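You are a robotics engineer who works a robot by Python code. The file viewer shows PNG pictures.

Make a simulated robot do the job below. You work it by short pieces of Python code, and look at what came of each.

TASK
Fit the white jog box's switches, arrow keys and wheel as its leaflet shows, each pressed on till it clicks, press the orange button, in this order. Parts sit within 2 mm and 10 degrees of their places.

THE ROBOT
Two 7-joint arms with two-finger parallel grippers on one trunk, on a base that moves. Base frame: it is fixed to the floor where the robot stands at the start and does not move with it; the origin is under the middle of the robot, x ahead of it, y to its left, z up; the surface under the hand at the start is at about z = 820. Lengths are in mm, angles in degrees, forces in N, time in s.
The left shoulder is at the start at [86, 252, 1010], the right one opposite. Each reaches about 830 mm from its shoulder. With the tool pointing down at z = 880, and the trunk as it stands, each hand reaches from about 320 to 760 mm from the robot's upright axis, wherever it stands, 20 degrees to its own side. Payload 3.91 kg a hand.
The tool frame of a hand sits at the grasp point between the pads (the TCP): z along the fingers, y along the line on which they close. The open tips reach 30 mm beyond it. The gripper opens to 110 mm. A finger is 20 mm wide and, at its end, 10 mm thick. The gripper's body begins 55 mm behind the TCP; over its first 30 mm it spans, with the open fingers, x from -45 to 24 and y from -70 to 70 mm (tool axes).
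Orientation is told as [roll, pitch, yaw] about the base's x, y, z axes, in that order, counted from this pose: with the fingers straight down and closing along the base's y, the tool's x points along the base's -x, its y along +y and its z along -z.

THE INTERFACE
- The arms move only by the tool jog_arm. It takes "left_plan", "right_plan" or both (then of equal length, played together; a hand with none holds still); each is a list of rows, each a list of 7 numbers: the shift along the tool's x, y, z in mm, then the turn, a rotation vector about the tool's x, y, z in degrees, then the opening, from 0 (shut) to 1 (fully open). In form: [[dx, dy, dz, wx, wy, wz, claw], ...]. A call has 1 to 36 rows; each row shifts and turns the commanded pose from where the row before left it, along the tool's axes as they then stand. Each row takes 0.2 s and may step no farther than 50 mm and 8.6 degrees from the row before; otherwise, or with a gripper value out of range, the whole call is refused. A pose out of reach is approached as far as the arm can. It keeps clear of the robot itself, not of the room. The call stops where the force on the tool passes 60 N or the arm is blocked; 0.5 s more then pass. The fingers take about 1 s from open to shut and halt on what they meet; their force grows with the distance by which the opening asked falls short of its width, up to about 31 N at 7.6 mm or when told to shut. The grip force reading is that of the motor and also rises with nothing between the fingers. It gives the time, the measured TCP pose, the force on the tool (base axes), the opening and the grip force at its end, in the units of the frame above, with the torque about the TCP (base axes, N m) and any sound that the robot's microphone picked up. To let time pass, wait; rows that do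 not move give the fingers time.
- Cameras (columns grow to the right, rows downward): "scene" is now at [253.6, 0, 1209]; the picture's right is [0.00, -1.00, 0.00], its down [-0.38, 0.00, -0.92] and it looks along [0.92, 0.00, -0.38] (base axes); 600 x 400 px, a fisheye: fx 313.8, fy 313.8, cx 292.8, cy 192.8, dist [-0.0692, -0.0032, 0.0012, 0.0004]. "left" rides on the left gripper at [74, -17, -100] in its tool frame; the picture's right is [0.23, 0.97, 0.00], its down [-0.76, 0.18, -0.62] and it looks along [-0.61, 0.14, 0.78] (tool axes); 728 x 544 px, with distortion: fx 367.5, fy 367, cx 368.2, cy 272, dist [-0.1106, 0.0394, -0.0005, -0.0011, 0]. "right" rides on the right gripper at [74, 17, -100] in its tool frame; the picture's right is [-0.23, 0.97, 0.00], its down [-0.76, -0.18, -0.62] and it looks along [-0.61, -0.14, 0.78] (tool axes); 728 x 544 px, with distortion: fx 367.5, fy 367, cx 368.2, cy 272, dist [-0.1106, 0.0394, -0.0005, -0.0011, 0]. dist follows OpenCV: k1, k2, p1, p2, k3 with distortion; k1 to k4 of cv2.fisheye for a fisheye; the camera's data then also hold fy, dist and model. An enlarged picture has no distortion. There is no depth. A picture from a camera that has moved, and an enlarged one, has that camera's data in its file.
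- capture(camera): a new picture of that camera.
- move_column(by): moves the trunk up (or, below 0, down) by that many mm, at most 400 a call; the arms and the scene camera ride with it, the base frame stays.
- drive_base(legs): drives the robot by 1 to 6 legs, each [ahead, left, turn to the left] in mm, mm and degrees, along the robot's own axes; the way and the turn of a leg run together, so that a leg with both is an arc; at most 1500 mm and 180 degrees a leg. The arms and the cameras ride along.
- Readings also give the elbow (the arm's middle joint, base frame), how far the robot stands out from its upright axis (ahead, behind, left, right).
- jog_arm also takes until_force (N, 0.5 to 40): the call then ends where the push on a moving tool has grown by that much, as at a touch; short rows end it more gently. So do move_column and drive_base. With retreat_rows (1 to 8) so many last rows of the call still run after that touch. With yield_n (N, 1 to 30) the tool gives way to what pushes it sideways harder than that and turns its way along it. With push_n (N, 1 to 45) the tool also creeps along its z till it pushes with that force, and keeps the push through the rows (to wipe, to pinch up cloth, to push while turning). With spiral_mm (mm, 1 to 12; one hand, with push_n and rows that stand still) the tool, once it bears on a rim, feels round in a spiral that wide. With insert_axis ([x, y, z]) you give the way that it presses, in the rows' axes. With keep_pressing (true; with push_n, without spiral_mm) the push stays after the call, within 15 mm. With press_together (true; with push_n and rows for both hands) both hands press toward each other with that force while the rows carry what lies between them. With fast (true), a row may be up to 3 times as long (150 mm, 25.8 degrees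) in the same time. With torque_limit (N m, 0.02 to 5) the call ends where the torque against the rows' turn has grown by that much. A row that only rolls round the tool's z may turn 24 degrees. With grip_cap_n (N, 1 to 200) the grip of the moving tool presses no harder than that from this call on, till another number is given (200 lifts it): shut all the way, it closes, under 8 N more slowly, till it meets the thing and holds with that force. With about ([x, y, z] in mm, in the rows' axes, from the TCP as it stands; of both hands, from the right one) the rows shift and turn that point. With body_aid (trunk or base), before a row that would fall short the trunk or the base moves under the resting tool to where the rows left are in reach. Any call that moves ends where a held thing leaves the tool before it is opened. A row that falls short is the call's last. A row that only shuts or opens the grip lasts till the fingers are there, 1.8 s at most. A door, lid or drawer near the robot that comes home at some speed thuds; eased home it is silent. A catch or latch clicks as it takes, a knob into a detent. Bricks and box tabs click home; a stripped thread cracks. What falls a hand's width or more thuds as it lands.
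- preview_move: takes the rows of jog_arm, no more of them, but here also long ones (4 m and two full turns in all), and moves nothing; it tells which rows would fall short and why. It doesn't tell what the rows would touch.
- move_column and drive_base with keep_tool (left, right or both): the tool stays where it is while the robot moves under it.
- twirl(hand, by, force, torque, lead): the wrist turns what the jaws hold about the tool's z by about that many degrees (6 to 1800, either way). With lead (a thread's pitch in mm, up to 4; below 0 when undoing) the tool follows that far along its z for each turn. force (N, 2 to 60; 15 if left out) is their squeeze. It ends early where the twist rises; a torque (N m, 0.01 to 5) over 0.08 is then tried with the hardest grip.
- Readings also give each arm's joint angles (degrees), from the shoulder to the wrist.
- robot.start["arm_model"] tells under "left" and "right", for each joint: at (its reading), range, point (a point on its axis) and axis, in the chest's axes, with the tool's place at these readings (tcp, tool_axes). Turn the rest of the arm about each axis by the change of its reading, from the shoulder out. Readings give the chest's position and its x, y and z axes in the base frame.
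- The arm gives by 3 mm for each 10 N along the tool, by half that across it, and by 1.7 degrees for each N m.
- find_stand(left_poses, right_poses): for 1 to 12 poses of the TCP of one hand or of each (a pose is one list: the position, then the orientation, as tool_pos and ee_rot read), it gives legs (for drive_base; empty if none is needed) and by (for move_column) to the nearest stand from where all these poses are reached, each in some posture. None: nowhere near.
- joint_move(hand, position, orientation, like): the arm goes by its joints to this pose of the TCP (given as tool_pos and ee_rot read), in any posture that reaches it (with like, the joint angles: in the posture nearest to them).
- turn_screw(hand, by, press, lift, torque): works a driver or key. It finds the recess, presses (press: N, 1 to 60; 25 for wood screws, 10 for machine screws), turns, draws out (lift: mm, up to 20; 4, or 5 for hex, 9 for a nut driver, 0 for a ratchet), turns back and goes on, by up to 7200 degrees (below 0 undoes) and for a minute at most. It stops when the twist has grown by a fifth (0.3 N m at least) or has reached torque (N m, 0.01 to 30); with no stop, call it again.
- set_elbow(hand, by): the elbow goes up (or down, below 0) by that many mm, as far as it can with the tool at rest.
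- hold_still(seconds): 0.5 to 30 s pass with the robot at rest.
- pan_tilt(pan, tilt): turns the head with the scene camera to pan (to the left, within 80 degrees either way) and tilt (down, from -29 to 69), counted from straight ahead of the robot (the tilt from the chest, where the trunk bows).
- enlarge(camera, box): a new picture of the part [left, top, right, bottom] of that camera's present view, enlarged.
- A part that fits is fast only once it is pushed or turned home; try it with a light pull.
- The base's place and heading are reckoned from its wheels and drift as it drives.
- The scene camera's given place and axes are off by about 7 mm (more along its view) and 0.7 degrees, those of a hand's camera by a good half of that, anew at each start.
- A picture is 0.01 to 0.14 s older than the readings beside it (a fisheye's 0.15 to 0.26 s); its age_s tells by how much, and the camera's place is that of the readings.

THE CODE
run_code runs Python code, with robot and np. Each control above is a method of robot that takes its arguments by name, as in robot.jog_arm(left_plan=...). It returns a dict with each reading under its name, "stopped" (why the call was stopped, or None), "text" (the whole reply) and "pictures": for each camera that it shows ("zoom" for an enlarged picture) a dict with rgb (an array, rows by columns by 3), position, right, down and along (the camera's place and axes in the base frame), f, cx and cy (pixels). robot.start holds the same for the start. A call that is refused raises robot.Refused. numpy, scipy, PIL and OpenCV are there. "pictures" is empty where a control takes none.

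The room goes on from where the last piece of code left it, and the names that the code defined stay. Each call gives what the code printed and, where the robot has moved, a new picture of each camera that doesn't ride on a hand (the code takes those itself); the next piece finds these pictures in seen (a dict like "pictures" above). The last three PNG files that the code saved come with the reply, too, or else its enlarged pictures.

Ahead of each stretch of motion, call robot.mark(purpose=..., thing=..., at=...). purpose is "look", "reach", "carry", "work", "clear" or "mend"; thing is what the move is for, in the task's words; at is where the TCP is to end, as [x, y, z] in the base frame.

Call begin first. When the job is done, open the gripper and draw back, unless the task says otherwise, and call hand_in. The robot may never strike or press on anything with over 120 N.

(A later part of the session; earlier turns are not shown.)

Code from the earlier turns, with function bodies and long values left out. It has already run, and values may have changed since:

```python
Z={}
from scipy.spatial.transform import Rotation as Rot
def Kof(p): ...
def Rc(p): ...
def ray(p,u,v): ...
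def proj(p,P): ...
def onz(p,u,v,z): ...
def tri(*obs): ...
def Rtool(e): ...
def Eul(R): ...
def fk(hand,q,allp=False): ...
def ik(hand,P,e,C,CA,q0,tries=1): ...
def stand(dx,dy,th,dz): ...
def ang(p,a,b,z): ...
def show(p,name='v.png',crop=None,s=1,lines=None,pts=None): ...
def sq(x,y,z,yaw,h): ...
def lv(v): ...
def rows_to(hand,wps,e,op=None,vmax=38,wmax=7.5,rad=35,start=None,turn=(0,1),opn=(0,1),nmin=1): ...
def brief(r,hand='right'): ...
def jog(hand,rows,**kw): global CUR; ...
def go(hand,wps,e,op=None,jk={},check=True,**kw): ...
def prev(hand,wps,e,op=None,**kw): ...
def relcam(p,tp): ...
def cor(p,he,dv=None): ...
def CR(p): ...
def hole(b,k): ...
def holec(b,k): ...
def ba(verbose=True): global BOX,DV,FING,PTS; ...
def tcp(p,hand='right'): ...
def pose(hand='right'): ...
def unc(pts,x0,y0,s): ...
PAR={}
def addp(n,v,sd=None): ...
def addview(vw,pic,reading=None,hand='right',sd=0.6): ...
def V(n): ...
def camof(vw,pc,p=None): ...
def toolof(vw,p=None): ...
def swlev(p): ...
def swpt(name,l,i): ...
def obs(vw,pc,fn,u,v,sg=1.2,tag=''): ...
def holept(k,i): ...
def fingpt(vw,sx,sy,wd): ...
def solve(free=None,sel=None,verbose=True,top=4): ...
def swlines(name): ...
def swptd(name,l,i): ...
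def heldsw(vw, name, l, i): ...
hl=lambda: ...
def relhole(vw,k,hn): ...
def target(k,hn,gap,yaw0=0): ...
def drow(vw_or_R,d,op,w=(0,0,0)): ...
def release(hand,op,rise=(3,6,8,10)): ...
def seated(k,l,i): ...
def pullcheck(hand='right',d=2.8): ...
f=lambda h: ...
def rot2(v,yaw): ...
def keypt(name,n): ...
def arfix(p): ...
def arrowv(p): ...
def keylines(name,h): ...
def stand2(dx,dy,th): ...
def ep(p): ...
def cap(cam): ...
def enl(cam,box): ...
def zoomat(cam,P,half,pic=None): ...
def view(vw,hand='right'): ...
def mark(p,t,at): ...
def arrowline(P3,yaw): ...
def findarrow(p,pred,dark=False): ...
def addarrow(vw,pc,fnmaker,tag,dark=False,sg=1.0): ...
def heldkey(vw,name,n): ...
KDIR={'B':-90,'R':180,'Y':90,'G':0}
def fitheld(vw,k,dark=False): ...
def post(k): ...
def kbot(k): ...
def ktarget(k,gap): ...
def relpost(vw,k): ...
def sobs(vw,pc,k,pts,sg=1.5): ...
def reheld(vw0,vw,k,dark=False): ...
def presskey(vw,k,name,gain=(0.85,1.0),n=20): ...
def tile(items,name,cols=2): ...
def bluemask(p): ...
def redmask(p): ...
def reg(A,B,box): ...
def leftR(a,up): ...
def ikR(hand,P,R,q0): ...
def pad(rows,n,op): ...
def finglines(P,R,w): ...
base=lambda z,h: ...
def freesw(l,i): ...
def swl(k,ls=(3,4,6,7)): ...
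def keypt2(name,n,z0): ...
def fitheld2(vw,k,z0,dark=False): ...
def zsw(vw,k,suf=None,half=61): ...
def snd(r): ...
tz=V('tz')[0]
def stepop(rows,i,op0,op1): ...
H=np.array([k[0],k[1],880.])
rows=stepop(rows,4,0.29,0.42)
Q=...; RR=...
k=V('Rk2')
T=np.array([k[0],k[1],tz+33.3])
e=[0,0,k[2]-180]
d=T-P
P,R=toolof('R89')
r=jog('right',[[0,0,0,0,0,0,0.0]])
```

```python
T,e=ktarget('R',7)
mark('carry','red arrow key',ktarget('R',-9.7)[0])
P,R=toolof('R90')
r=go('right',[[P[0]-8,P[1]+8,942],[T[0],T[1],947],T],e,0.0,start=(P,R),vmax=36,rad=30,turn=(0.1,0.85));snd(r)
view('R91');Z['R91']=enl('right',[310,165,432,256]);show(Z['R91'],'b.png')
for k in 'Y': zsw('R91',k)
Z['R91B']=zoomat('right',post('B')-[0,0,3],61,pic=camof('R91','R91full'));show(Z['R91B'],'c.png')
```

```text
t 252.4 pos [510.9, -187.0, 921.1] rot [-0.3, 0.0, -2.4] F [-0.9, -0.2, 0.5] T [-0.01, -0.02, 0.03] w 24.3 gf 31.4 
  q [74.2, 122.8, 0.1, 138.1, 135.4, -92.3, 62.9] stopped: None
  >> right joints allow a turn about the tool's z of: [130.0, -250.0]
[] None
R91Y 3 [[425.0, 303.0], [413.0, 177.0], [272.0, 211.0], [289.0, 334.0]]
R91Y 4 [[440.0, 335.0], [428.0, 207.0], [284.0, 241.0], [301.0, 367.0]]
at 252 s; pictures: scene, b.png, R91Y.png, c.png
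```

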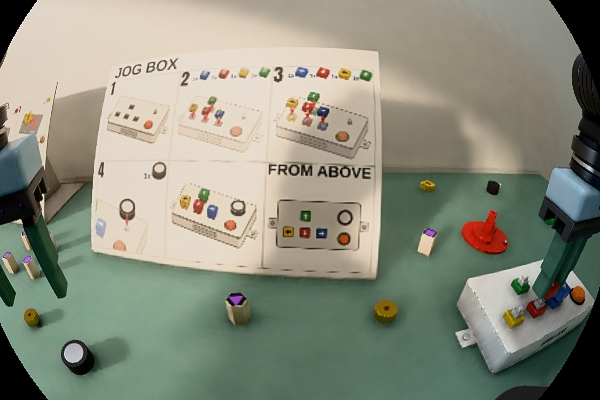

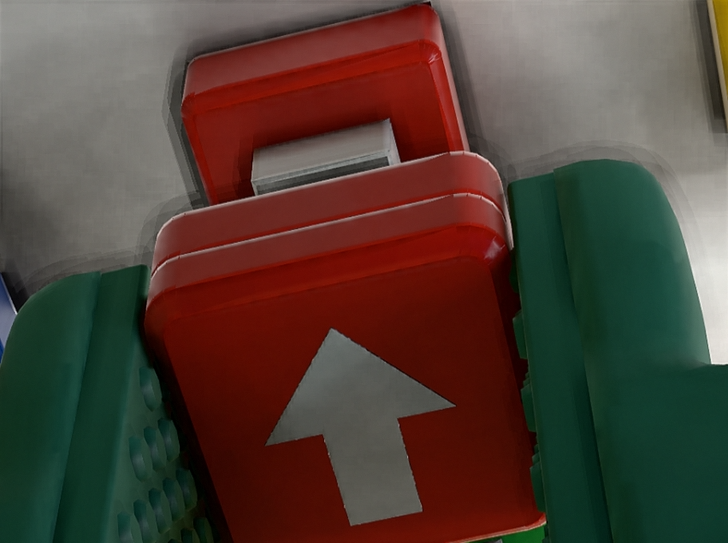

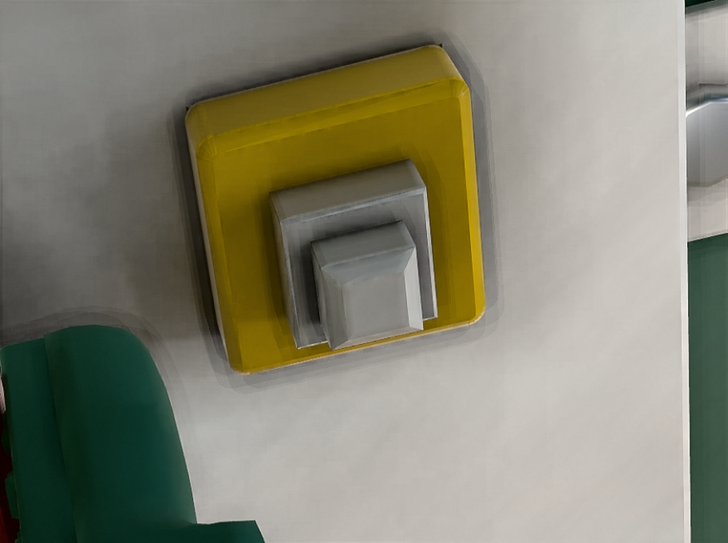

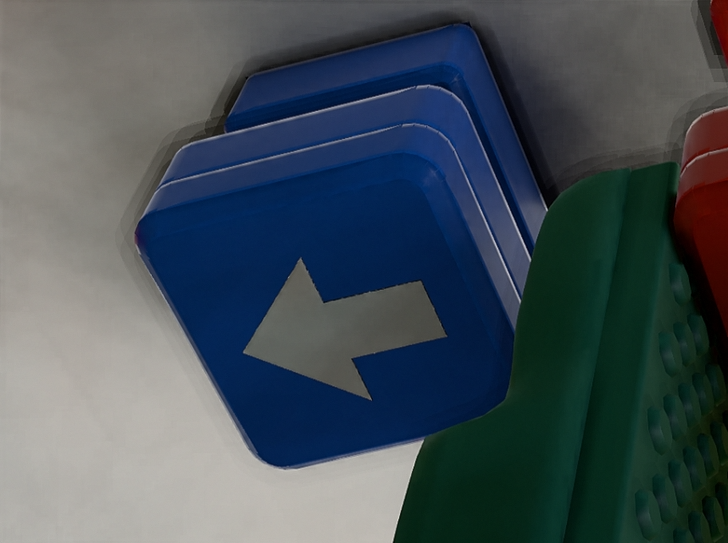

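```python
sobs('R91','R91','R',[(3,2,254,150),(3,1,389,118),(4,2,251,182),(4,1,388,149)])
sobs('R91','R91Y','Y',[(3,2,270,192),(3,1,411,159),(4,2,279,222),(4,1,425,186),(4,0,437,316),(4,3,297,348),('h',2,186,106),('h',1,442,44)])
sobs('R91','R91B','B',[('h',2,248,76),('h',1,469,22)])
addp('kz',[883.0],1.0)
def keyon(k,n):
    def f(p):
        c=hole(p['box'],k);d=p['in'+k];o=p['on'+k]
        return np.r_[c[:2]+d[:2]+o[:2]+rot2(arrowv(p)[n],p['box'][3]+d[2]+KDIR[k]+o[2]),p['kz'][0]]
    return f
for k in 'BRGY':addp('on'+k,[0,0,0],[0.1,0.1,0.7])
addarrow('R91','R91B',lambda n:keyon('B',n),'onB')
PAR['dvR91'][2][3:]=1.5
solve(['dvR91','kz','onB'],lambda o:o[0]=='R91')
print(toolof('R91')[0],relpost('R91','R'))
```

```text
onB shift [-19.57  16.56] err 0.14
dvR91 [-0.01 -0.   -0.06  1.1   0.47  0.46] sd [0.07 0.08 0.05 0.22 0.23 0.19]
kz [887.69] sd [0.19]
onB [ 0.   -0.05  0.01] sd [0.09 0.08 0.26]
rms 0.72 [('R91B', 'B2', np.float64(1.2)), ('R91Y', 'sY31', np.float64(1.2)), ('R91', 'sR41', np.float64(1.2)), ('R91Y', 'sY32', np.float64(1.0))]
[ 511.1  -187.27  921.05] (array([-1.  , -1.46, -8.95]), array([-0.3 ,  0.07, -0.15]))
at 252 s; pictures: none, as the robot has not moved
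```

```python
for n in ['hB','hB2','hB3','hB4','hB5','fsw','dep']:print(n,V(n))
print(V('kz')[0]-(V('box')[2]-V('seat')[0]))
print([k for k in Z if k[1:3].isdigit() and 44<=int(k[1:3])<=73])
```

```text
hB [-0.35 -0.12 38.75  0.03]
hB2 [-0.7   0.02 55.92  0.09]
hB3 [-0.65  0.09 44.74  0.39]
hB4 [-0.19  0.01 55.65  0.32]
hB5 [ 0.39 -0.19 40.45  0.15]
fsw [ 540.13 -110.89  995.93   -1.77]
dep [3.54]
34.96423972879302
['R44full', 'R44', 'S44', 'R45full', 'R45', 'S45', 'R45r', 'R46full', 'R46', 'R46r', 'R47full', 'R47', 'S47', 'R48full', 'R48', 'S48', 'R49full', 'R49', 'S49', 'R50full', 'R50', 'S50', 'R50r', 'R51full', 'R51', 'R52full', 'R52', 'S52', 'R53', 'R54', 'R55full', 'R55', 'S55', 'R56full', 'R56', 'S56', 'R57', 'R58', 'R59', 'R60', 'R61full', 'R62full', 'R62', 'S62', 'R62r', 'R63full', 'R63', 'R63r', 'R64full', 'R64', 'S64', 'R65full', 'L65full', 'R65l', 'S65', 'L65s', 'L65b', 'L65c', 'L65k', 'R66full', 'L66full', 'R66', 'L66', 'S66', 'L67', 'R68full', 'L68full', 'L68', 'S68', 'R69full', 'R70full', 'R70', 'S70', 'R71full', 'L71full', 'R71', 'S71', 'R72full', 'L72full', 'R72', 'S72', 'R73full', 'R73']
at 252 s; pictures: none, as the robot has not moved
```

```python
P,R=toolof('R91')
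def ontoolx(c,u,v,x):
    d=c['right']*(u-c['cx'])/c['f']+c['down']*(v-c['cy'])/c['f']+c['along'];o=R.T@(c['position']-P);d=R.T@d
    return o+d*(x-o[0])/d[0]
c=camof('R91','R91Y')
for uv in ((0,348),(45,335),(85,326),(125,335),(160,390),(197,523),(256,520),(263,542)):print(uv,ontoolx(c,*uv,9.8))
c=camof('R91','R91B')
for uv in ((678,162),(630,168),(575,180),(545,220),(508,402),(425,438),(395,540)):print(uv,ontoolx(c,*uv,9.8))
```

```text
(0, 348) [ 9.8  12.9  30.26]
(45, 335) [ 9.8  16.16 30.69]
(85, 326) [ 9.8  19.02 30.7 ]
(125, 335) [ 9.8  21.59 28.05]
(160, 390) [ 9.8  23.   19.36]
(197, 523) [ 9.8  23.23  2.54]
(256, 520) [ 9.8  26.59  1.54]
(263, 542) [ 9.8  26.62 -0.91]
(678, 162) [  9.8  -12.81  30.01]
(630, 168) [  9.8  -16.45  30.73]
(575, 180) [  9.8  -20.59  30.79]
(545, 220) [  9.8  -22.23  25.83]
(508, 402) [  9.8  -21.8    3.54]
(425, 438) [  9.8  -26.9    1.45]
(395, 540) [  9.8  -26.99  -8.52]
at 252 s; pictures: none, as the robot has not moved
```

```python
mark('work','red arrow key',ktarget('R',-9.7)[0])
r=jog('right',[drow('R91',[-0.5,-0.8,-3.2],0.0,(0.15,0,0)),drow('R91',[-0.3,-0.5,-3.2],0.0,(0.1,0,0))],until_force=4);snd(r)
view('R92');Z['R92']=enl('right',[310,165,432,256]);show(Z['R92'],'b.png')
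zsw('R92','Y')
Z['R92B']=zoomat('right',post('B')-[0,0,3],61,pic=camof('R92','R92full'));show(Z['R92B'],'c.png')
```

```text
t 253.1 pos [511.5, -189.2, 913.6] rot [0.4, 0.0, -2.4] F [-0.8, -0.6, -0.5] T [-0.01, -0.01, -0.03] w 24.3 gf 30.6 
  q [75.8, 121.9, -2.1, 138.9, 134.4, -91.8, 63.0] stopped: None
  >> right joints allow a turn about the tool's z of: [130.0, -250.0]
[] None
R92Y 3 [[423.0, 304.0], [412.0, 174.0], [266.0, 209.0], [283.0, 336.0]]
R92Y 4 [[441.0, 338.0], [430.0, 206.0], [280.0, 242.0], [296.0, 371.0]]
at 253 s; pictures: scene, b.png, R92Y.png, c.png
```

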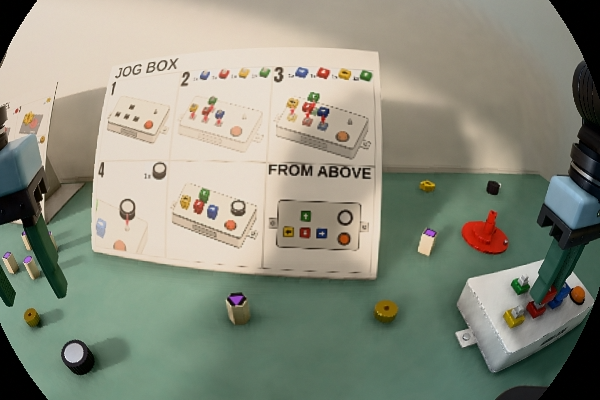

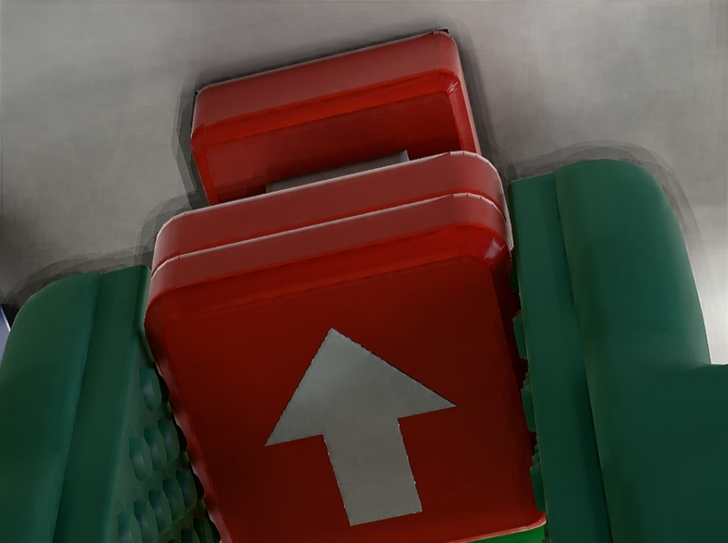

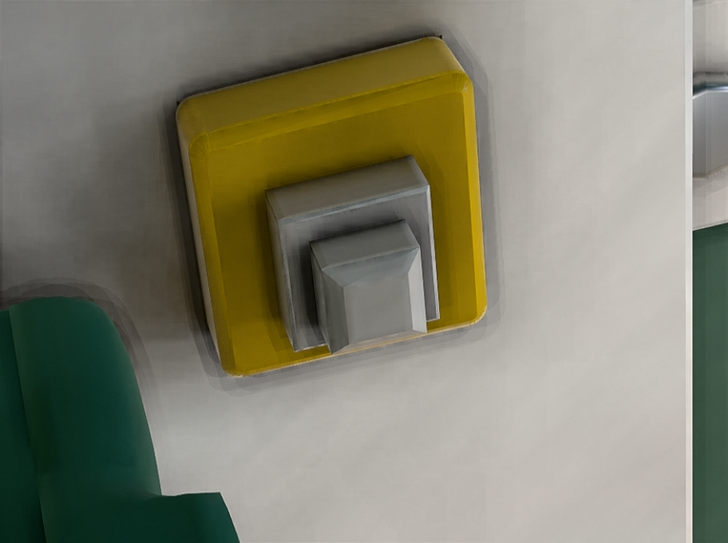

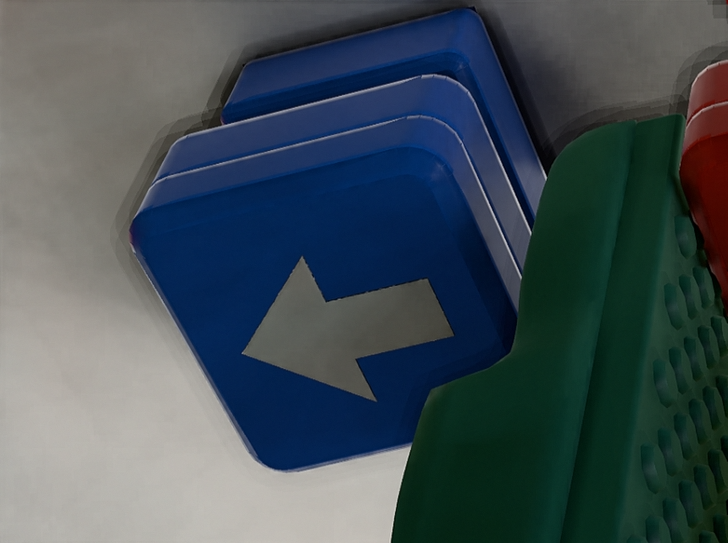

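```python
sobs('R92','R92','R',[(3,2,267,183),(3,1,407,150),('h',2,195,91),('h',1,448,28)])
sobs('R92','R92Y','Y',[(3,2,265,190),(3,1,412,155),(4,2,275,221),(4,1,429,184),(4,0,440,318),(4,3,293,351),('h',2,177,101),('h',1,442,35)])
sobs('R92','R92B','B',[('h',2,244,63),('h',1,475,6)])
addarrow('R92','R92B',lambda n:keyon('B',n),'onB')
PAR['dvR92'][2][3:]=1.5
solve(['dvR92'],lambda o:o[0]=='R92')
print(toolof('R92')[0],relpost('R92','R'))
```

```text
onB shift [ -4.03 -17.38] err 0.14
dvR92 [-0.01 -0.   -0.1   1.11 -0.21  0.58] sd [0.07 0.07 0.05 0.19 0.23 0.12]
rms 0.84 [('R92Y', 'sY42', np.float64(2.1)), ('R92Y', 'sY43', np.float64(1.4)), ('R92B', 'onBtr', np.float64(1.1)), ('R92B', 'onBtl', np.float64(1.1))]
[ 511.35 -189.09  913.99] (array([-1.3 ,  0.05, -1.89]), array([ 0.27,  0.01, -0.17]))
at 253 s; pictures: none, as the robot has not moved
```

```python
r=jog('right',[drow('R92',[-0.9,0.05,-0.7],0.0)],until_force=4);snd(r)
view('R93');Z['R93']=enl('right',[310,165,432,256]);show(Z['R93'],'b.png')
zsw('R93','Y')
Z['R93B']=zoomat('right',post('B')-[0,0,3],61,pic=camof('R93','R93full'))
addarrow('R93','R93B',lambda n:keyon('B',n),'onB')
PAR['dvR93'][2][3:]=1.5
solve(['dvR93'],lambda o:o[0]=='R93')
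print(toolof('R93')[0],relpost('R93','R'))
```

```text
t 253.6 pos [509.2, -189.5, 912.7] rot [0.3, -0.1, -2.4] F [0.3, -0.3, 0.3] T [0.0, -0.02, 0.0] w 24.3 gf 31.4 
  q [75.9, 121.9, -2.0, 139.1, 134.5, -91.8, 63.1] stopped: None
  >> right joints allow a turn about the tool's z of: [130.0, -250.0]
[] None
R93Y 3 [[420.0, 303.0], [409.0, 175.0], [264.0, 210.0], [280.0, 335.0]]
R93Y 4 [[438.0, 338.0], [427.0, 207.0], [277.0, 242.0], [294.0, 370.0]]
onB shift [-10.88 -15.29] err 0.14
dvR93 [ 0.01 -0.01  0.   -0.1  -0.01 -0.76] sd [0.08 0.08 0.08 0.38 0.33 0.6 ]
rms 0.55 [('R93B', 'onBtl', np.float64(1.0)), ('R93B', 'onBtip', np.float64(0.8)), ('R93B', 'onBir', np.float64(0.5)), ('R93B', 'onBtr', np.float64(0.4))]
[ 509.92 -188.51  914.63] (array([ 0.12, -0.46, -2.53]), array([ 0.14, -0.02, -0.08]))
at 254 s; pictures: scene, b.png, R93Y.png
```

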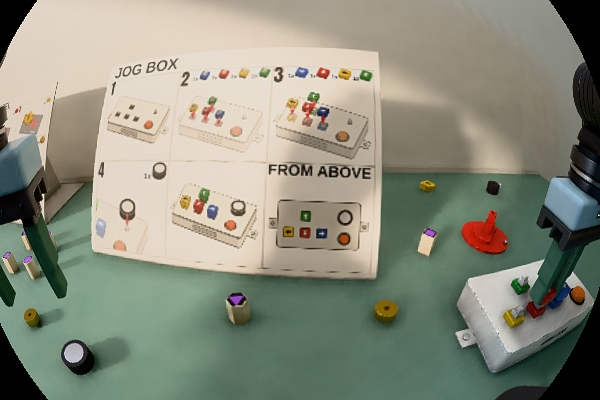

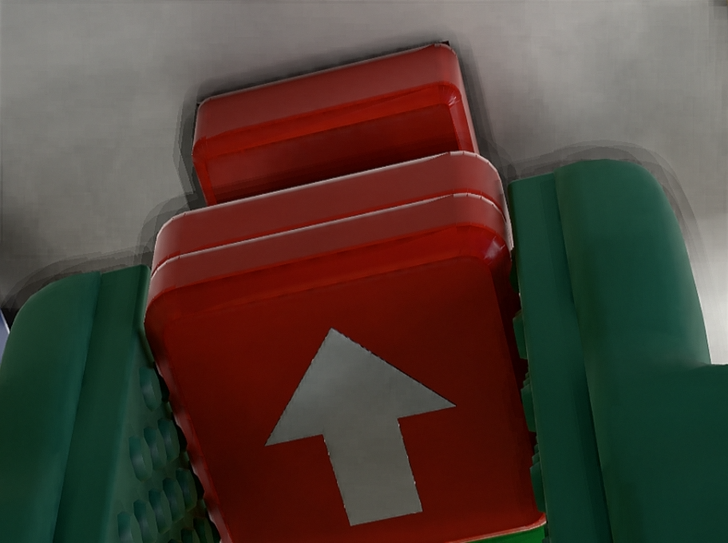

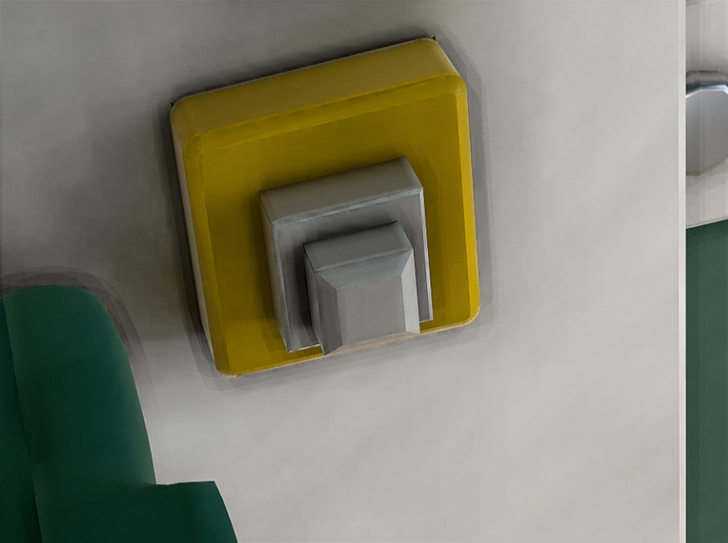

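```python
sobs('R93','R93','R',[('h',2,198,103),('h',1,449,40)])
sobs('R93','R93Y','Y',[(3,2,260,192),(3,1,405,156),(4,2,269,223),(4,1,422,186),(4,0,433,320),(4,3,287,352),('h',2,171,103),('h',1,436,37)])
solve(['dvR93'],lambda o:o[0]=='R93')
d,de=relpost('R93','R');print(toolof('R93')[0],d,de)
if np.abs(d[:2]).max()<0.6:
    tot=-d[2]+9.7+1.5;n=int(round(tot/1.35))
    rows=[drow('R93',[0.3*d[0]*(i==0),0.7*d[1]*(i==0),-tot/n],0.0) for i in range(n)]
    r=jog('right',rows,until_force=4);snd(r)
    view('R94');Z['R94']=enl('right',[310,165,432,256]);show(Z['R94'],'b.png')
```

```text
dvR93 [ 0.01 -0.02 -0.06  0.29 -0.21 -1.35] sd [0.07 0.08 0.05 0.2  0.24 0.13]
rms 0.83 [('R93Y', 'sY42', np.float64(1.8)), ('R93B', 'onBtl', np.float64(1.4)), ('R93Y', 'sY32', np.float64(1.3)), ('R93Y', 'sY43', np.float64(1.1))]
[ 510.3  -188.79  914.05] [-0.28 -0.18 -1.95] [ 0.15 -0.03 -0.15]
t 256.0 pos [510.0, -188.7, 904.4] rot [0.2, -0.1, -2.4] F [-0.7, -1.2, 0.6] T [-0.06, -0.01, 0.01] w 24.3 gf 31.1 
  q [76.3, 121.4, -3.6, 140.3, 133.3, -90.9, 63.6] stopped: stopped in row 9 (right hand): the force on the tool changed by as much as was asked; the commanded pose now lies on the row's line, as far along as the tool got
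  >> right joints allow a turn about the tool's z of: [130.0, -250.0]
  >> heard: snap
  >> stopped in row 9 (right hand): the force on the tool changed by as much as was asked; the commanded pose now lies on the row's line, as far along as the tool got
['heard: snap'] stopped in row 9 (right hand): the force on the tool changed by as much as was asked; the commanded pose now lies on the row's line, as far along as the tool got
at 256 s; pictures: scene, b.png
```

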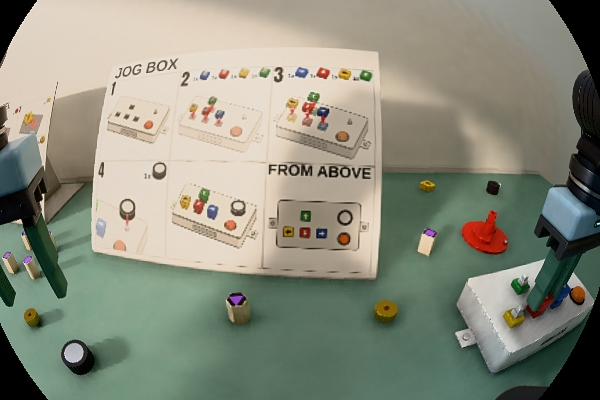

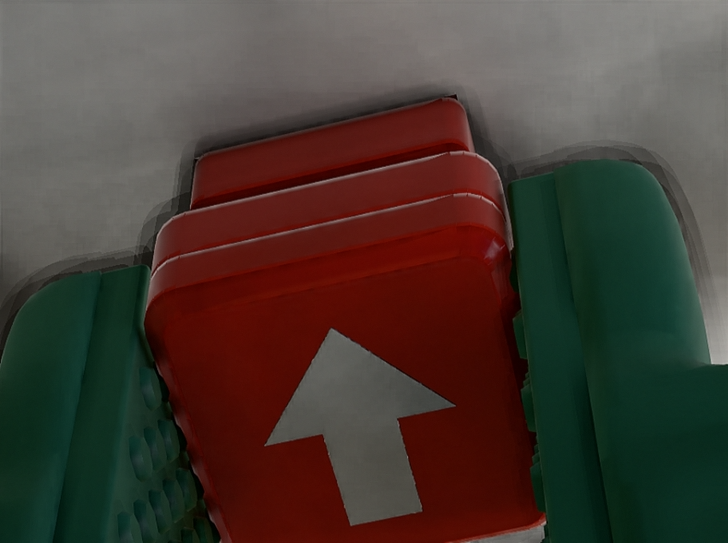

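```python
mark('clear','red arrow key',[510,-189,930])
r=jog('right',[[0,0,0,0,0,0,0.275]]);snd(r)
assert 'pop' not in r['text']
k=V('Gk');e=[0,0,k[2]];H=np.array([k[0],k[1],880.])
P,R=pose()
up=[[0,0,-5.,0,0,0,0.275],[0,0,-9.,0,0,0,0.275],[0,0,-12.,0,0,0,0.275]]
P1=P+R@np.array([0,0,-26.])
rows=rows_to('right',[[P1[0],P1[1],952],[k[0]-18,k[1]+24,938],H],e,0.275,start=(P1,R),vmax=38,rad=22,turn=(0.06,0.92))
rows=up+stepop(rows,3,0.275,0.42)
Q=P.copy();RR=R.copy()
for w in rows:
    Q=Q+RR@np.array(w[:3]);RR=RR@Rot.from_rotvec(np.radians(w[3:6])).as_matrix();print(Q,Eul(RR)[2].round(1),w[6])
pv=robot.preview_move(right_plan=rows)['text'];print(pv)
assert 'every row is in reach' in pv
mark('reach','green arrow key',[k[0],k[1],tz+33.3])
r=jog('right',rows);snd(r)
view('R95');Z['R95']=zoomat('right',[k[0],k[1],tz+12],61,pic=camof('R95','R95full'));show(Z['R95full'],'a.png',s=1.5);show(Z['R95'],'b.png')
Z['S95']=zoomat('scene',[520,-200,875],40);show(Z['S95'],'c.png')
```

```text
t 256.5 pos [510.0, -188.7, 904.4] rot [0.2, -0.1, -2.4] F [-0.6, 0.3, 0.4] T [0.0, 0.02, 0.02] w 30.2 gf 0.0 
  q [76.3, 121.4, -3.6, 140.3, 133.3, -90.9, 63.6] stopped: None
  >> left_mean force: [0.15, 0.0, 0.14]
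  >> right_mean force: [-0.44, -0.13, 0.6]
  >> right joints allow a turn about the tool's z of: [130.0, -250.0]
[] None
[ 508.85 -187.51  910.38] -2.2 0.275
[ 508.87 -187.52  919.38] -2.2 0.275
[ 508.88 -187.53  931.38] -2.2 0.275
[ 508.88 -187.53  938.81] -2.2 0.275
[ 515.26 -196.1   951.55] -1.6 0.275
[ 534.43 -221.89  950.18] 5.6 0.275
[ 553.61 -247.68  948.82] 12.8 0.42
[ 572.79 -273.48  947.46] 19.9 0.42
[ 591.97 -299.27  946.09] 27.1 0.42
[ 611.14 -325.06  944.73] 34.3 0.42
[ 630.32 -350.85  943.37] 41.5 0.42
[ 649.5  -376.65  942.  ] 48.6 0.42
[ 668.67 -402.44  940.64] 55.8 0.42
[ 687.85 -428.23  939.28] 63.0 0.42
[ 705.97 -452.58  930.99] 70.2 0.42
[ 716.33 -466.42  904.18] 76.1 0.42
[ 721.79 -473.7   886.59] 76.1 0.42
[ 723.84 -476.42  880.  ] 76.1 0.42
every row is in reach
t 260.6 pos [724.3, -478.9, 877.6] rot [0.0, 0.1, 75.7] F [0.0, -0.5, -1.0] T [0.0, 0.0, 0.01] w 46.1 gf 0.0 
  q [59.3, 109.5, -16.9, 73.4, 106.9, -97.8, -75.6] stopped: None
  >> right joints allow a turn about the tool's z of: [270.0, -90.0]
[] None
at 261 s; pictures: scene, a.png, b.png, c.png
```

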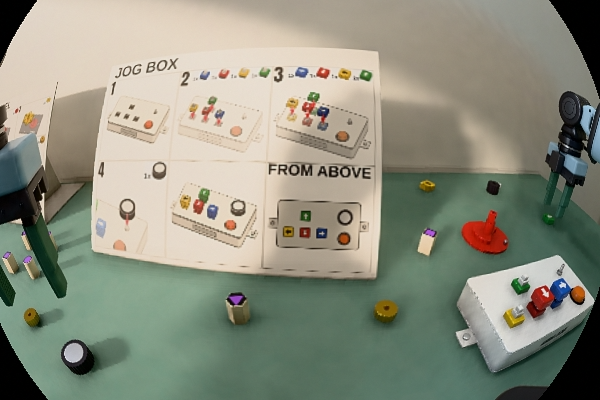

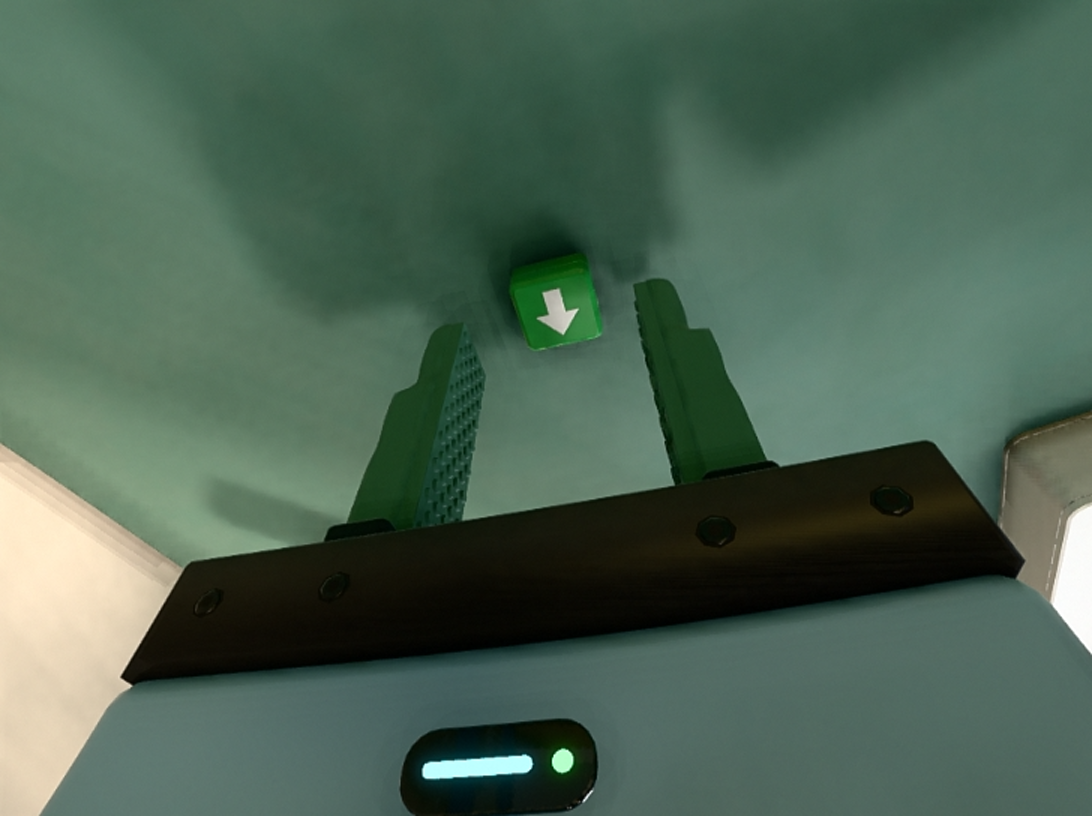

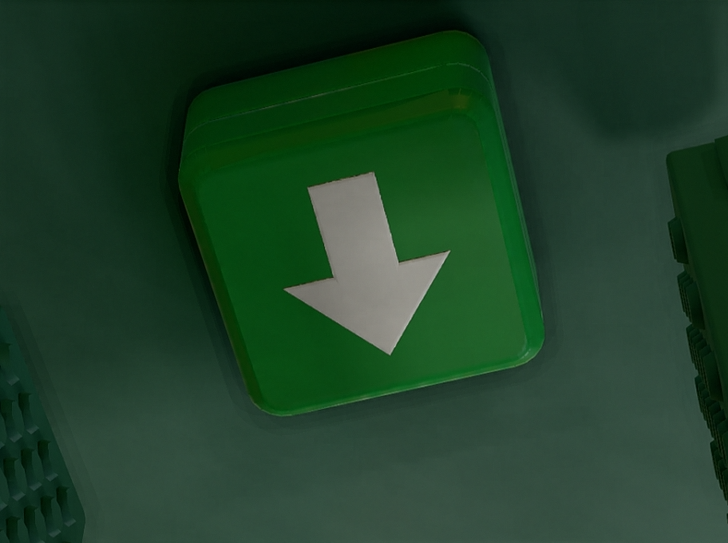

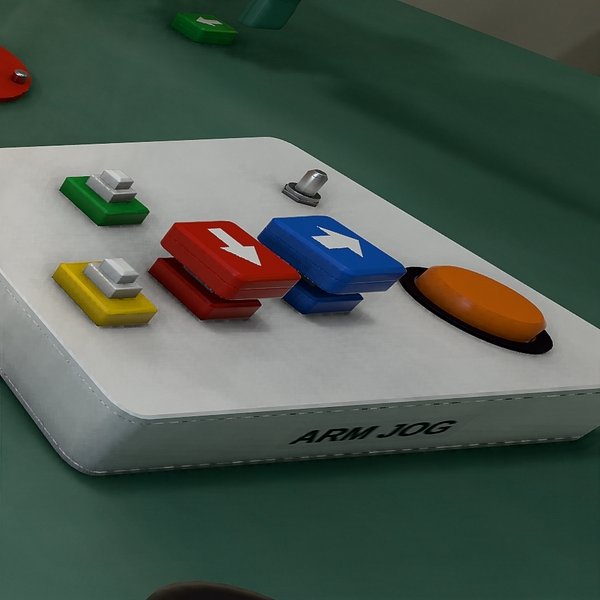

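```python
addp('Gk2',V('Gk'))
addarrow('R95','R95',lambda n:keypt('Gk2',n),'Gk2')
solve(['Gk2'],lambda o:o[0]=='R95')
k=V('Gk2');P,R=toolof('R95');print(P,Eul(R))
T=np.array([k[0],k[1],tz+33.6]);e=[0,0,k[2]]
d=T-P;print(d)
assert np.abs(d[:2]).max()<6
r=go('right',[T],e,0.42,start=(P,R),vmax=8,jk=dict(until_force=6));snd(r)
view('R96');Z['R96']=enl('right',[310,165,432,256]);show(Z['R96'],'b.png')
addarrow('R96','R96',lambda n:keypt('Gk2',n),'Gk2')
solve(['dvR96'],lambda o:o[0]=='R96')
P,R=toolof('R96');print(P,Eul(R),R.T@(np.r_[k[:2],tz+12.24]-P))
```

```text
Gk2 shift [ 2.39 -4.18] err 0.12
Gk2 [ 723.5  -476.66   76.52] sd [0.03 0.03 0.28]
rms 0.53 [('R95', 'Gk2hr', np.float64(1.1)), ('R95', 'Gk2tip', np.float64(0.6)), ('R95', 'Gk2tl', np.float64(0.4)), ('R95', 'Gk2hl', np.float64(0.3))]
[ 723.02 -478.75  878.32] [-0.05  0.21 75.98]
[  0.48   2.09 -24.68]
t 262.3 pos [723.2, -477.0, 854.0] rot [-0.2, -0.4, 76.2] F [-0.2, -0.4, 0.1] T [-0.01, -0.02, -0.02] w 46.1 gf 0.0 
  q [62.6, 108.1, -21.8, 75.4, 106.3, -95.2, -75.3] stopped: None
  >> right joints allow a turn about the tool's z of: [270.0, -90.0]
[] None
Gk2 shift [28.08 -5.36] err 0.13
dvR96 [-0.01 -0.04 -0.03  1.77 -0.35  0.11] sd [0.08 0.08 0.08 0.24 0.28 0.41]
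rms 0.36 [('R96', 'Gk2ir', np.float64(0.5)), ('R96', 'Gk2hr', np.float64(0.4)), ('R96', 'Gk2tr', np.float64(0.4)), ('R96', 'Gk2hl', np.float64(0.4))]
[ 723.86 -477.37  854.35] [-0.13 -0.32 76.49] [-0.49  0.57 22.07]
at 262 s; pictures: scene, b.png
```

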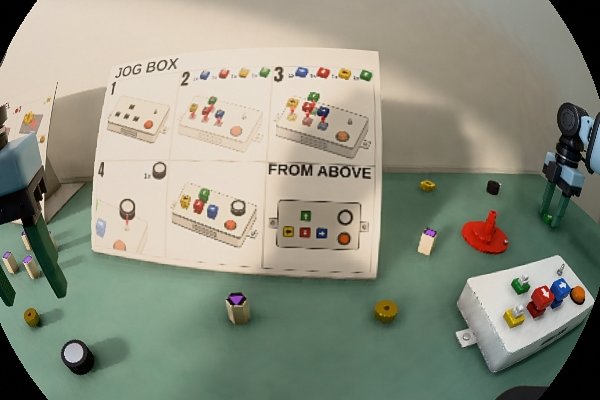

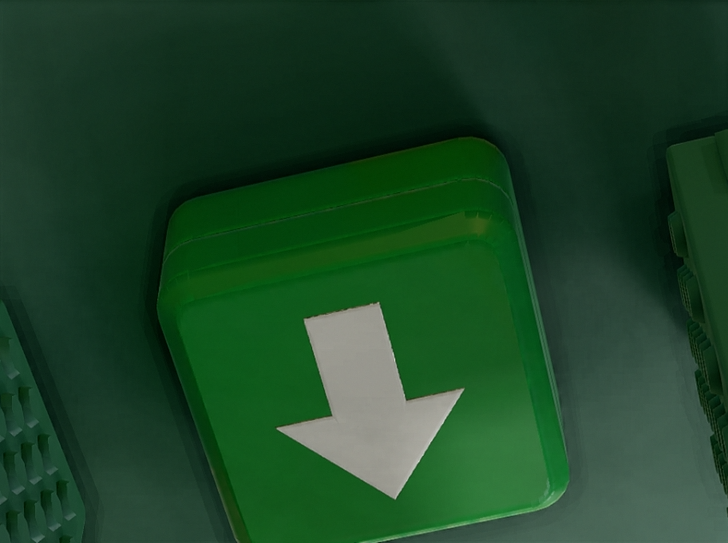

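```python
r=jog('right',[[0,0,0,0,0,0,0.0]]);snd(r)
view('R97');Z['R97']=enl('right',[310,165,432,256]);show(Z['R97'],'a.png')
fitheld2('R97','G',tz)
print(toolof('R97')[0],ktarget('G',0))
assert 22.5<r['right_grip_width']<25.5 and abs(V('hkG')[0])<2.5
T,e=ktarget('G',7)
mark('carry','green arrow key',ktarget('G',-9.7)[0])
P,R=toolof('R97')
r=go('right',[[P[0]-6,P[1]+10,945],[T[0],T[1],952],T],e,0.0,start=(P,R),vmax=36,rad=30,turn=(0.08,0.88));snd(r)
view('R98');Z['R98']=enl('right',[310,145,432,236]);show(Z['R98'],'a.png')
zsw('R98','Y')
PAR['dvR98'][2][3:]=1.5
for kk in 'BR':
    Z['R98'+kk]=zoomat('right',post(kk)-[0,0,1],66,pic=camof('R98','R98full'))
    addarrow('R98','R98'+kk,lambda n:keyon(kk,n),'on'+kk)
show(Z['R98R'],'c.png')
solve(['dvR98','onR'],lambda o:o[0]=='R98')
print(toolof('R98')[0],relpost('R98','G'))
```

```text
t 262.9 pos [723.2, -476.7, 853.9] rot [-0.1, -0.3, 76.3] F [0.5, 0.6, -0.6] T [0.01, -0.02, -0.03] w 24.3 gf 31.1 
  q [62.6, 108.1, -21.8, 75.5, 106.3, -95.2, -75.2] stopped: None
  >> left_mean force: [0.07, -0.04, -0.11]
  >> right_mean force: [-0.11, -0.1, -0.04]
  >> right joints allow a turn about the tool's z of: [270.0, -90.0]
[] None
hkG shift [-0.39  2.82] err 0.15
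hkG [-0.21 -0.08 21.72  0.11] sd [0.26 0.07 0.43 0.24]
rms 0.39 [('R97', 'hkGhr', np.float64(0.5)), ('R97', 'hkGir', np.float64(0.5)), ('R97', 'hkGtip', np.float64(0.4)), ('R97', 'hkGhl', np.float64(0.4))]
[ 722.04 -476.4   854.02] (array([ 551.83, -190.05,  914.4 ]), [0, 0, np.float64(-1.9950646931083256)])
t 266.5 pos [555.8, -190.7, 922.0] rot [0.0, 0.2, -2.0] F [-0.1, -0.9, -1.1] T [-0.05, -0.02, -0.01] w 24.0 gf 30.8 
  q [65.1, 130.6, -2.3, 131.0, 135.1, -84.8, 52.3] stopped: None
  >> right joints allow a turn about the tool's z of: [130.0, -240.0]
[] None
R98Y 3 [[429.0, 331.0], [414.0, 166.0], [260.0, 209.0], [281.0, 371.0]]
R98Y 4 [[444.0, 348.0], [430.0, 178.0], [271.0, 222.0], [292.0, 389.0]]
onB shift [-5.76 -7.93] err 0.14
onR shift [-5.39 -8.03] err 0.15
dvR98 [-0.   -0.    0.01  0.61 -0.72 -0.59] sd [0.08 0.08 0.07 0.22 0.23 0.3 ]
onR [ 0.02 -0.05 -0.24] sd [0.06 0.08 0.23]
rms 0.44 [('R98R', 'onRtip', np.float64(0.9)), ('R98B', 'onBtip', np.float64(0.8)), ('R98B', 'onBil', np.float64(0.5)), ('R98B', 'onBhr', np.float64(0.4))]
[ 554.81 -189.54  922.57] (array([-2.63, -0.52, -8.17]), array([-0.01,  0.58,  0.16]))
at 266 s; pictures: scene, a.png, R98Y.png, c.png
```

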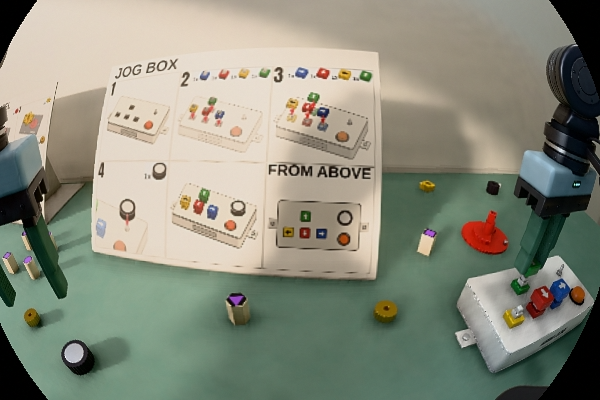

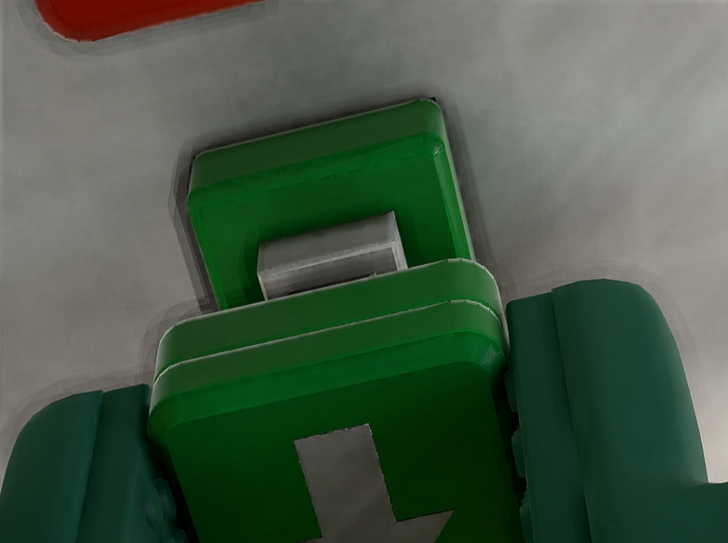

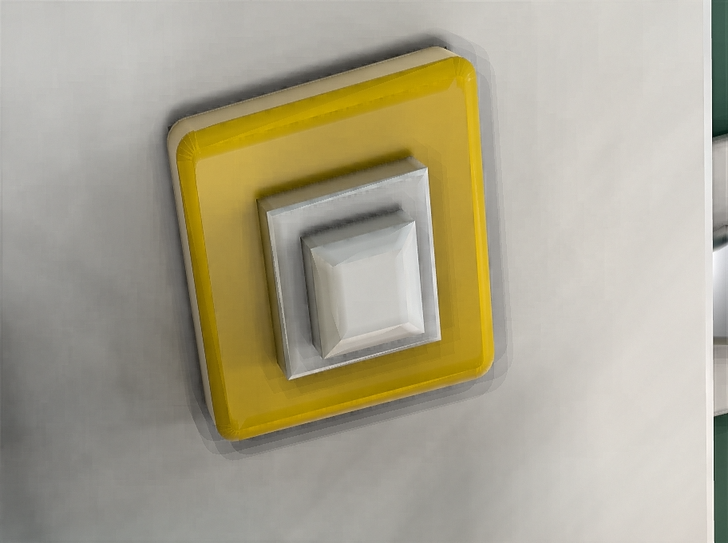

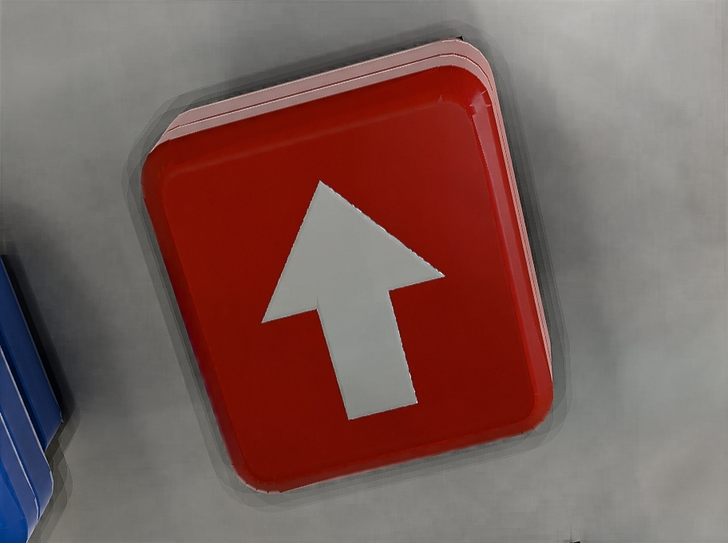

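```python
sobs('R98','R98','G',[(3,2,259,245),(3,1,394,211),(4,2,257,275),(4,1,393,241),('h',2,193,156),('h',1,436,96)])
sobs('R98','R98Y','Y',[(3,2,257,199),(3,1,412,155),(4,2,268,210),(4,1,427,167),(4,0,441,339),(4,3,289,379)])
solve(['dvR98'],lambda o:o[0]=='R98')
d,de=relpost('R98','G');print(toolof('R98')[0],d,de)
mark('work','green arrow key',ktarget('G',-9.7)[0])
dz=d[2]+2.5
r=jog('right',[drow('R98',[0.55*d[0],0.55*d[1],dz/2],0.0,(0,-0.2,-0.05)),drow('R98',[0.35*d[0],0.35*d[1],dz/2],0.0,(0,-0.15,-0.05))],until_force=4);snd(r)
def keyview(vw,k,on,box=[310,165,432,256]):
    view(vw);Z[vw]=enl('right',box);show(Z[vw],'a.png')
    PAR['dv'+vw][2][3:]=1.5
    for kk in on:
        Z[vw+kk]=zoomat('right',post(kk)-[0,0,1],66,pic=camof(vw,vw+'full'))
        addarrow(vw,vw+kk,lambda n:keyon(kk,n),'on'+kk,kk=='Y')
    solve(['dv'+vw],lambda o:o[0]==vw)
    print(toolof(vw)[0],relpost(vw,k))
keyview('R99','G','BR')
```

```text
dvR98 [ 0.   -0.01 -0.01  0.61 -0.73 -0.63] sd [0.06 0.06 0.03 0.16 0.17 0.1 ]
rms 0.74 [('R98', 'sG32', np.float64(2.1)), ('R98Y', 'sY42', np.float64(1.5)), ('R98', 'sG41', np.float64(1.3)), ('R98', 'G1', np.float64(1.0))]
[ 554.82 -189.57  922.54] [-2.65 -0.5  -8.14] [-0.    0.57  0.14]
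t 267.2 pos [552.4, -189.7, 915.6] rot [0.0, 0.0, -1.9] F [-0.3, -0.2, -0.7] T [-0.01, 0.01, 0.02] w 24.0 gf 30.8 
  q [65.8, 130.4, -3.2, 132.5, 134.3, -83.7, 53.0] stopped: None
  >> right joints allow a turn about the tool's z of: [130.0, -250.0]
[] None
onB shift [-18.47 -14.56] err 0.14
onR shift [-16.73 -17.54] err 0.15
dvR99 [ 0.02 -0.01 -0.09  1.31  1.03 -0.9 ] sd [0.08 0.08 0.05 0.19 0.19 0.17]
rms 0.48 [('R99R', 'onRtip', np.float64(1.1)), ('R99B', 'onBtip', np.float64(0.8)), ('R99B', 'onBhl', np.float64(0.7)), ('R99B', 'onBtr', np.float64(0.4))]
[ 552.3  -189.21  916.3 ] (array([-0.46, -0.8 , -1.9 ]), array([-0.08,  0.02,  0.19]))
at 267 s; pictures: scene, a.png
```

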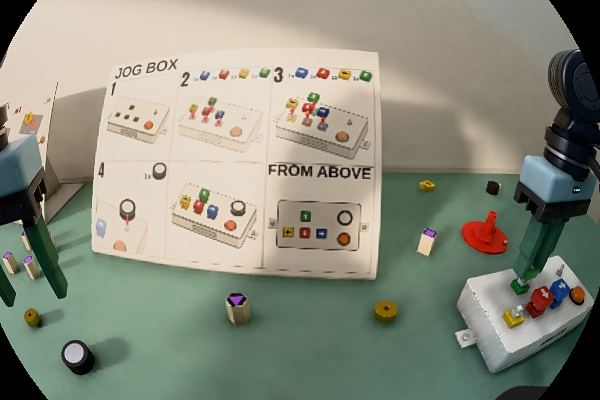

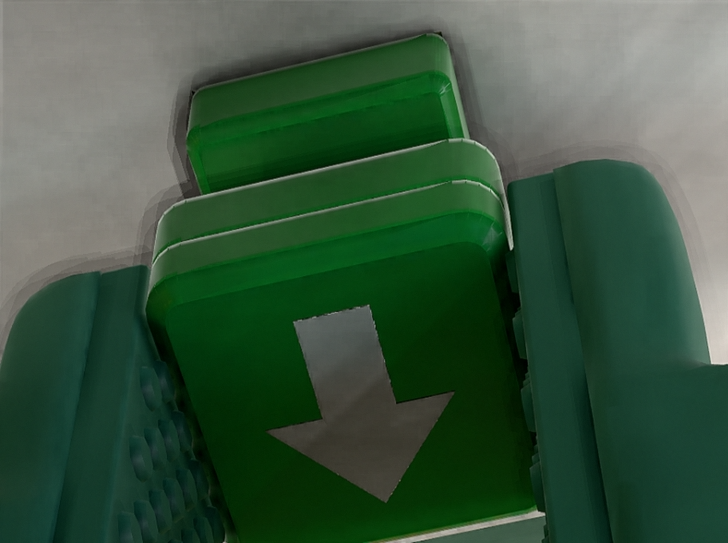

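```python
sobs('R99','R99','G',[('h',2,191,91),('h',1,441,32)])
addarrow('R99','R99',lambda n:heldkey('R99','hkG',n),'hkG')
solve(['dvR99'],lambda o:o[0]=='R99')
d,de=relpost('R99','G');print(d,de)
def pressk(vw,k):
    d,de=relpost(vw,k);assert np.abs(d[:2]).max()<1.0
    tot=-d[2]+9.7+1.5-0.7;n=int(round(tot/1.35))
    rows=[drow(vw,[0.6*d[0],0.9*d[1],-0.7],0.0)]+[drow(vw,[0,0,-tot/n],0.0) for i in range(n)]
    r=jog('right',rows,until_force=4);snd(r);return r
r=pressk('R99','G')
view('R100');Z['R100']=enl('right',[310,165,432,256]);show(Z['R100'],'b.png')
```

```text
hkG shift [-0.02  1.55] err 0.2
dvR99 [ 0.06  0.06 -0.08  1.46  0.93 -0.79] sd [0.07 0.07 0.04 0.17 0.17 0.15]
rms 1.06 [('R99', 'hkGhl', np.float64(2.6)), ('R99', 'hkGil', np.float64(2.4)), ('R99', 'hkGhr', np.float64(1.8)), ('R99', 'hkGtip', np.float64(1.4))]
[-0.45 -0.81 -1.9 ] [-0.04  0.09  0.2 ]
t 270.0 pos [552.6, -190.1, 906.1] rot [0.0, -0.1, -2.3] F [0.3, 0.4, 1.8] T [0.0, -0.02, -0.02] w 24.0 gf 31.4 
  q [66.0, 129.9, -4.6, 133.7, 132.9, -82.4, 54.0] stopped: stopped in row 10 (right hand): the force on the tool changed by as much as was asked; the commanded pose now lies on the row's line, as far along as the tool got
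  >> right joints allow a turn about the tool's z of: [130.0, -240.0]
  >> heard: snap, pop
  >> stopped in row 10 (right hand): the force on the tool changed by as much as was asked; the commanded pose now lies on the row's line, as far along as the tool got
['heard: snap, pop'] stopped in row 10 (right hand): the force on the tool changed by as much as was asked; the commanded pose now lies on the row's line, as far along as the tool got
at 270 s; pictures: scene, b.png
```

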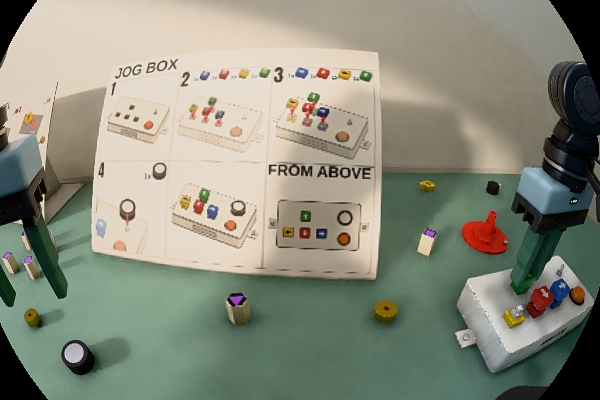

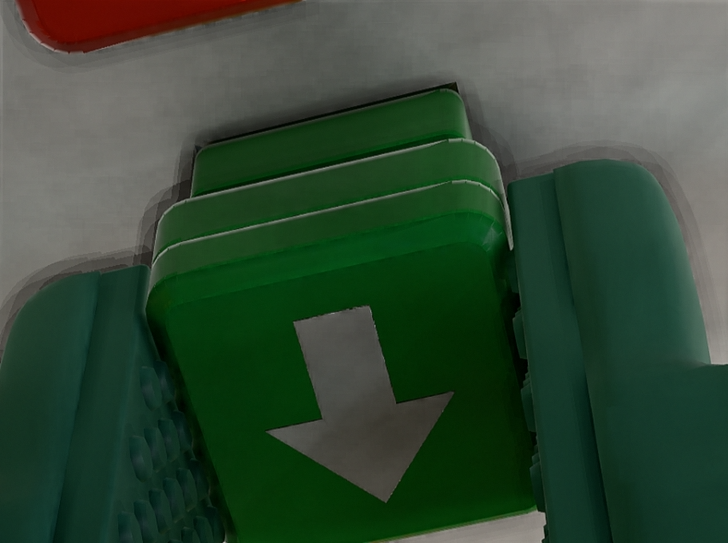

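```python
print(go.__code__.co_filename, pressk.__code__.co_filename, reheld.__code__.co_filename)
Z['R100g']=enl('right',[330,165,400,217]);show(Z['R100g'],'a.png')
Z['S100']=zoomat('scene',[552,-190,872],22);show(Z['S100'],'c.png')
```

```text
code18 code163 code76
at 270 s; pictures: a.png, c.png
```

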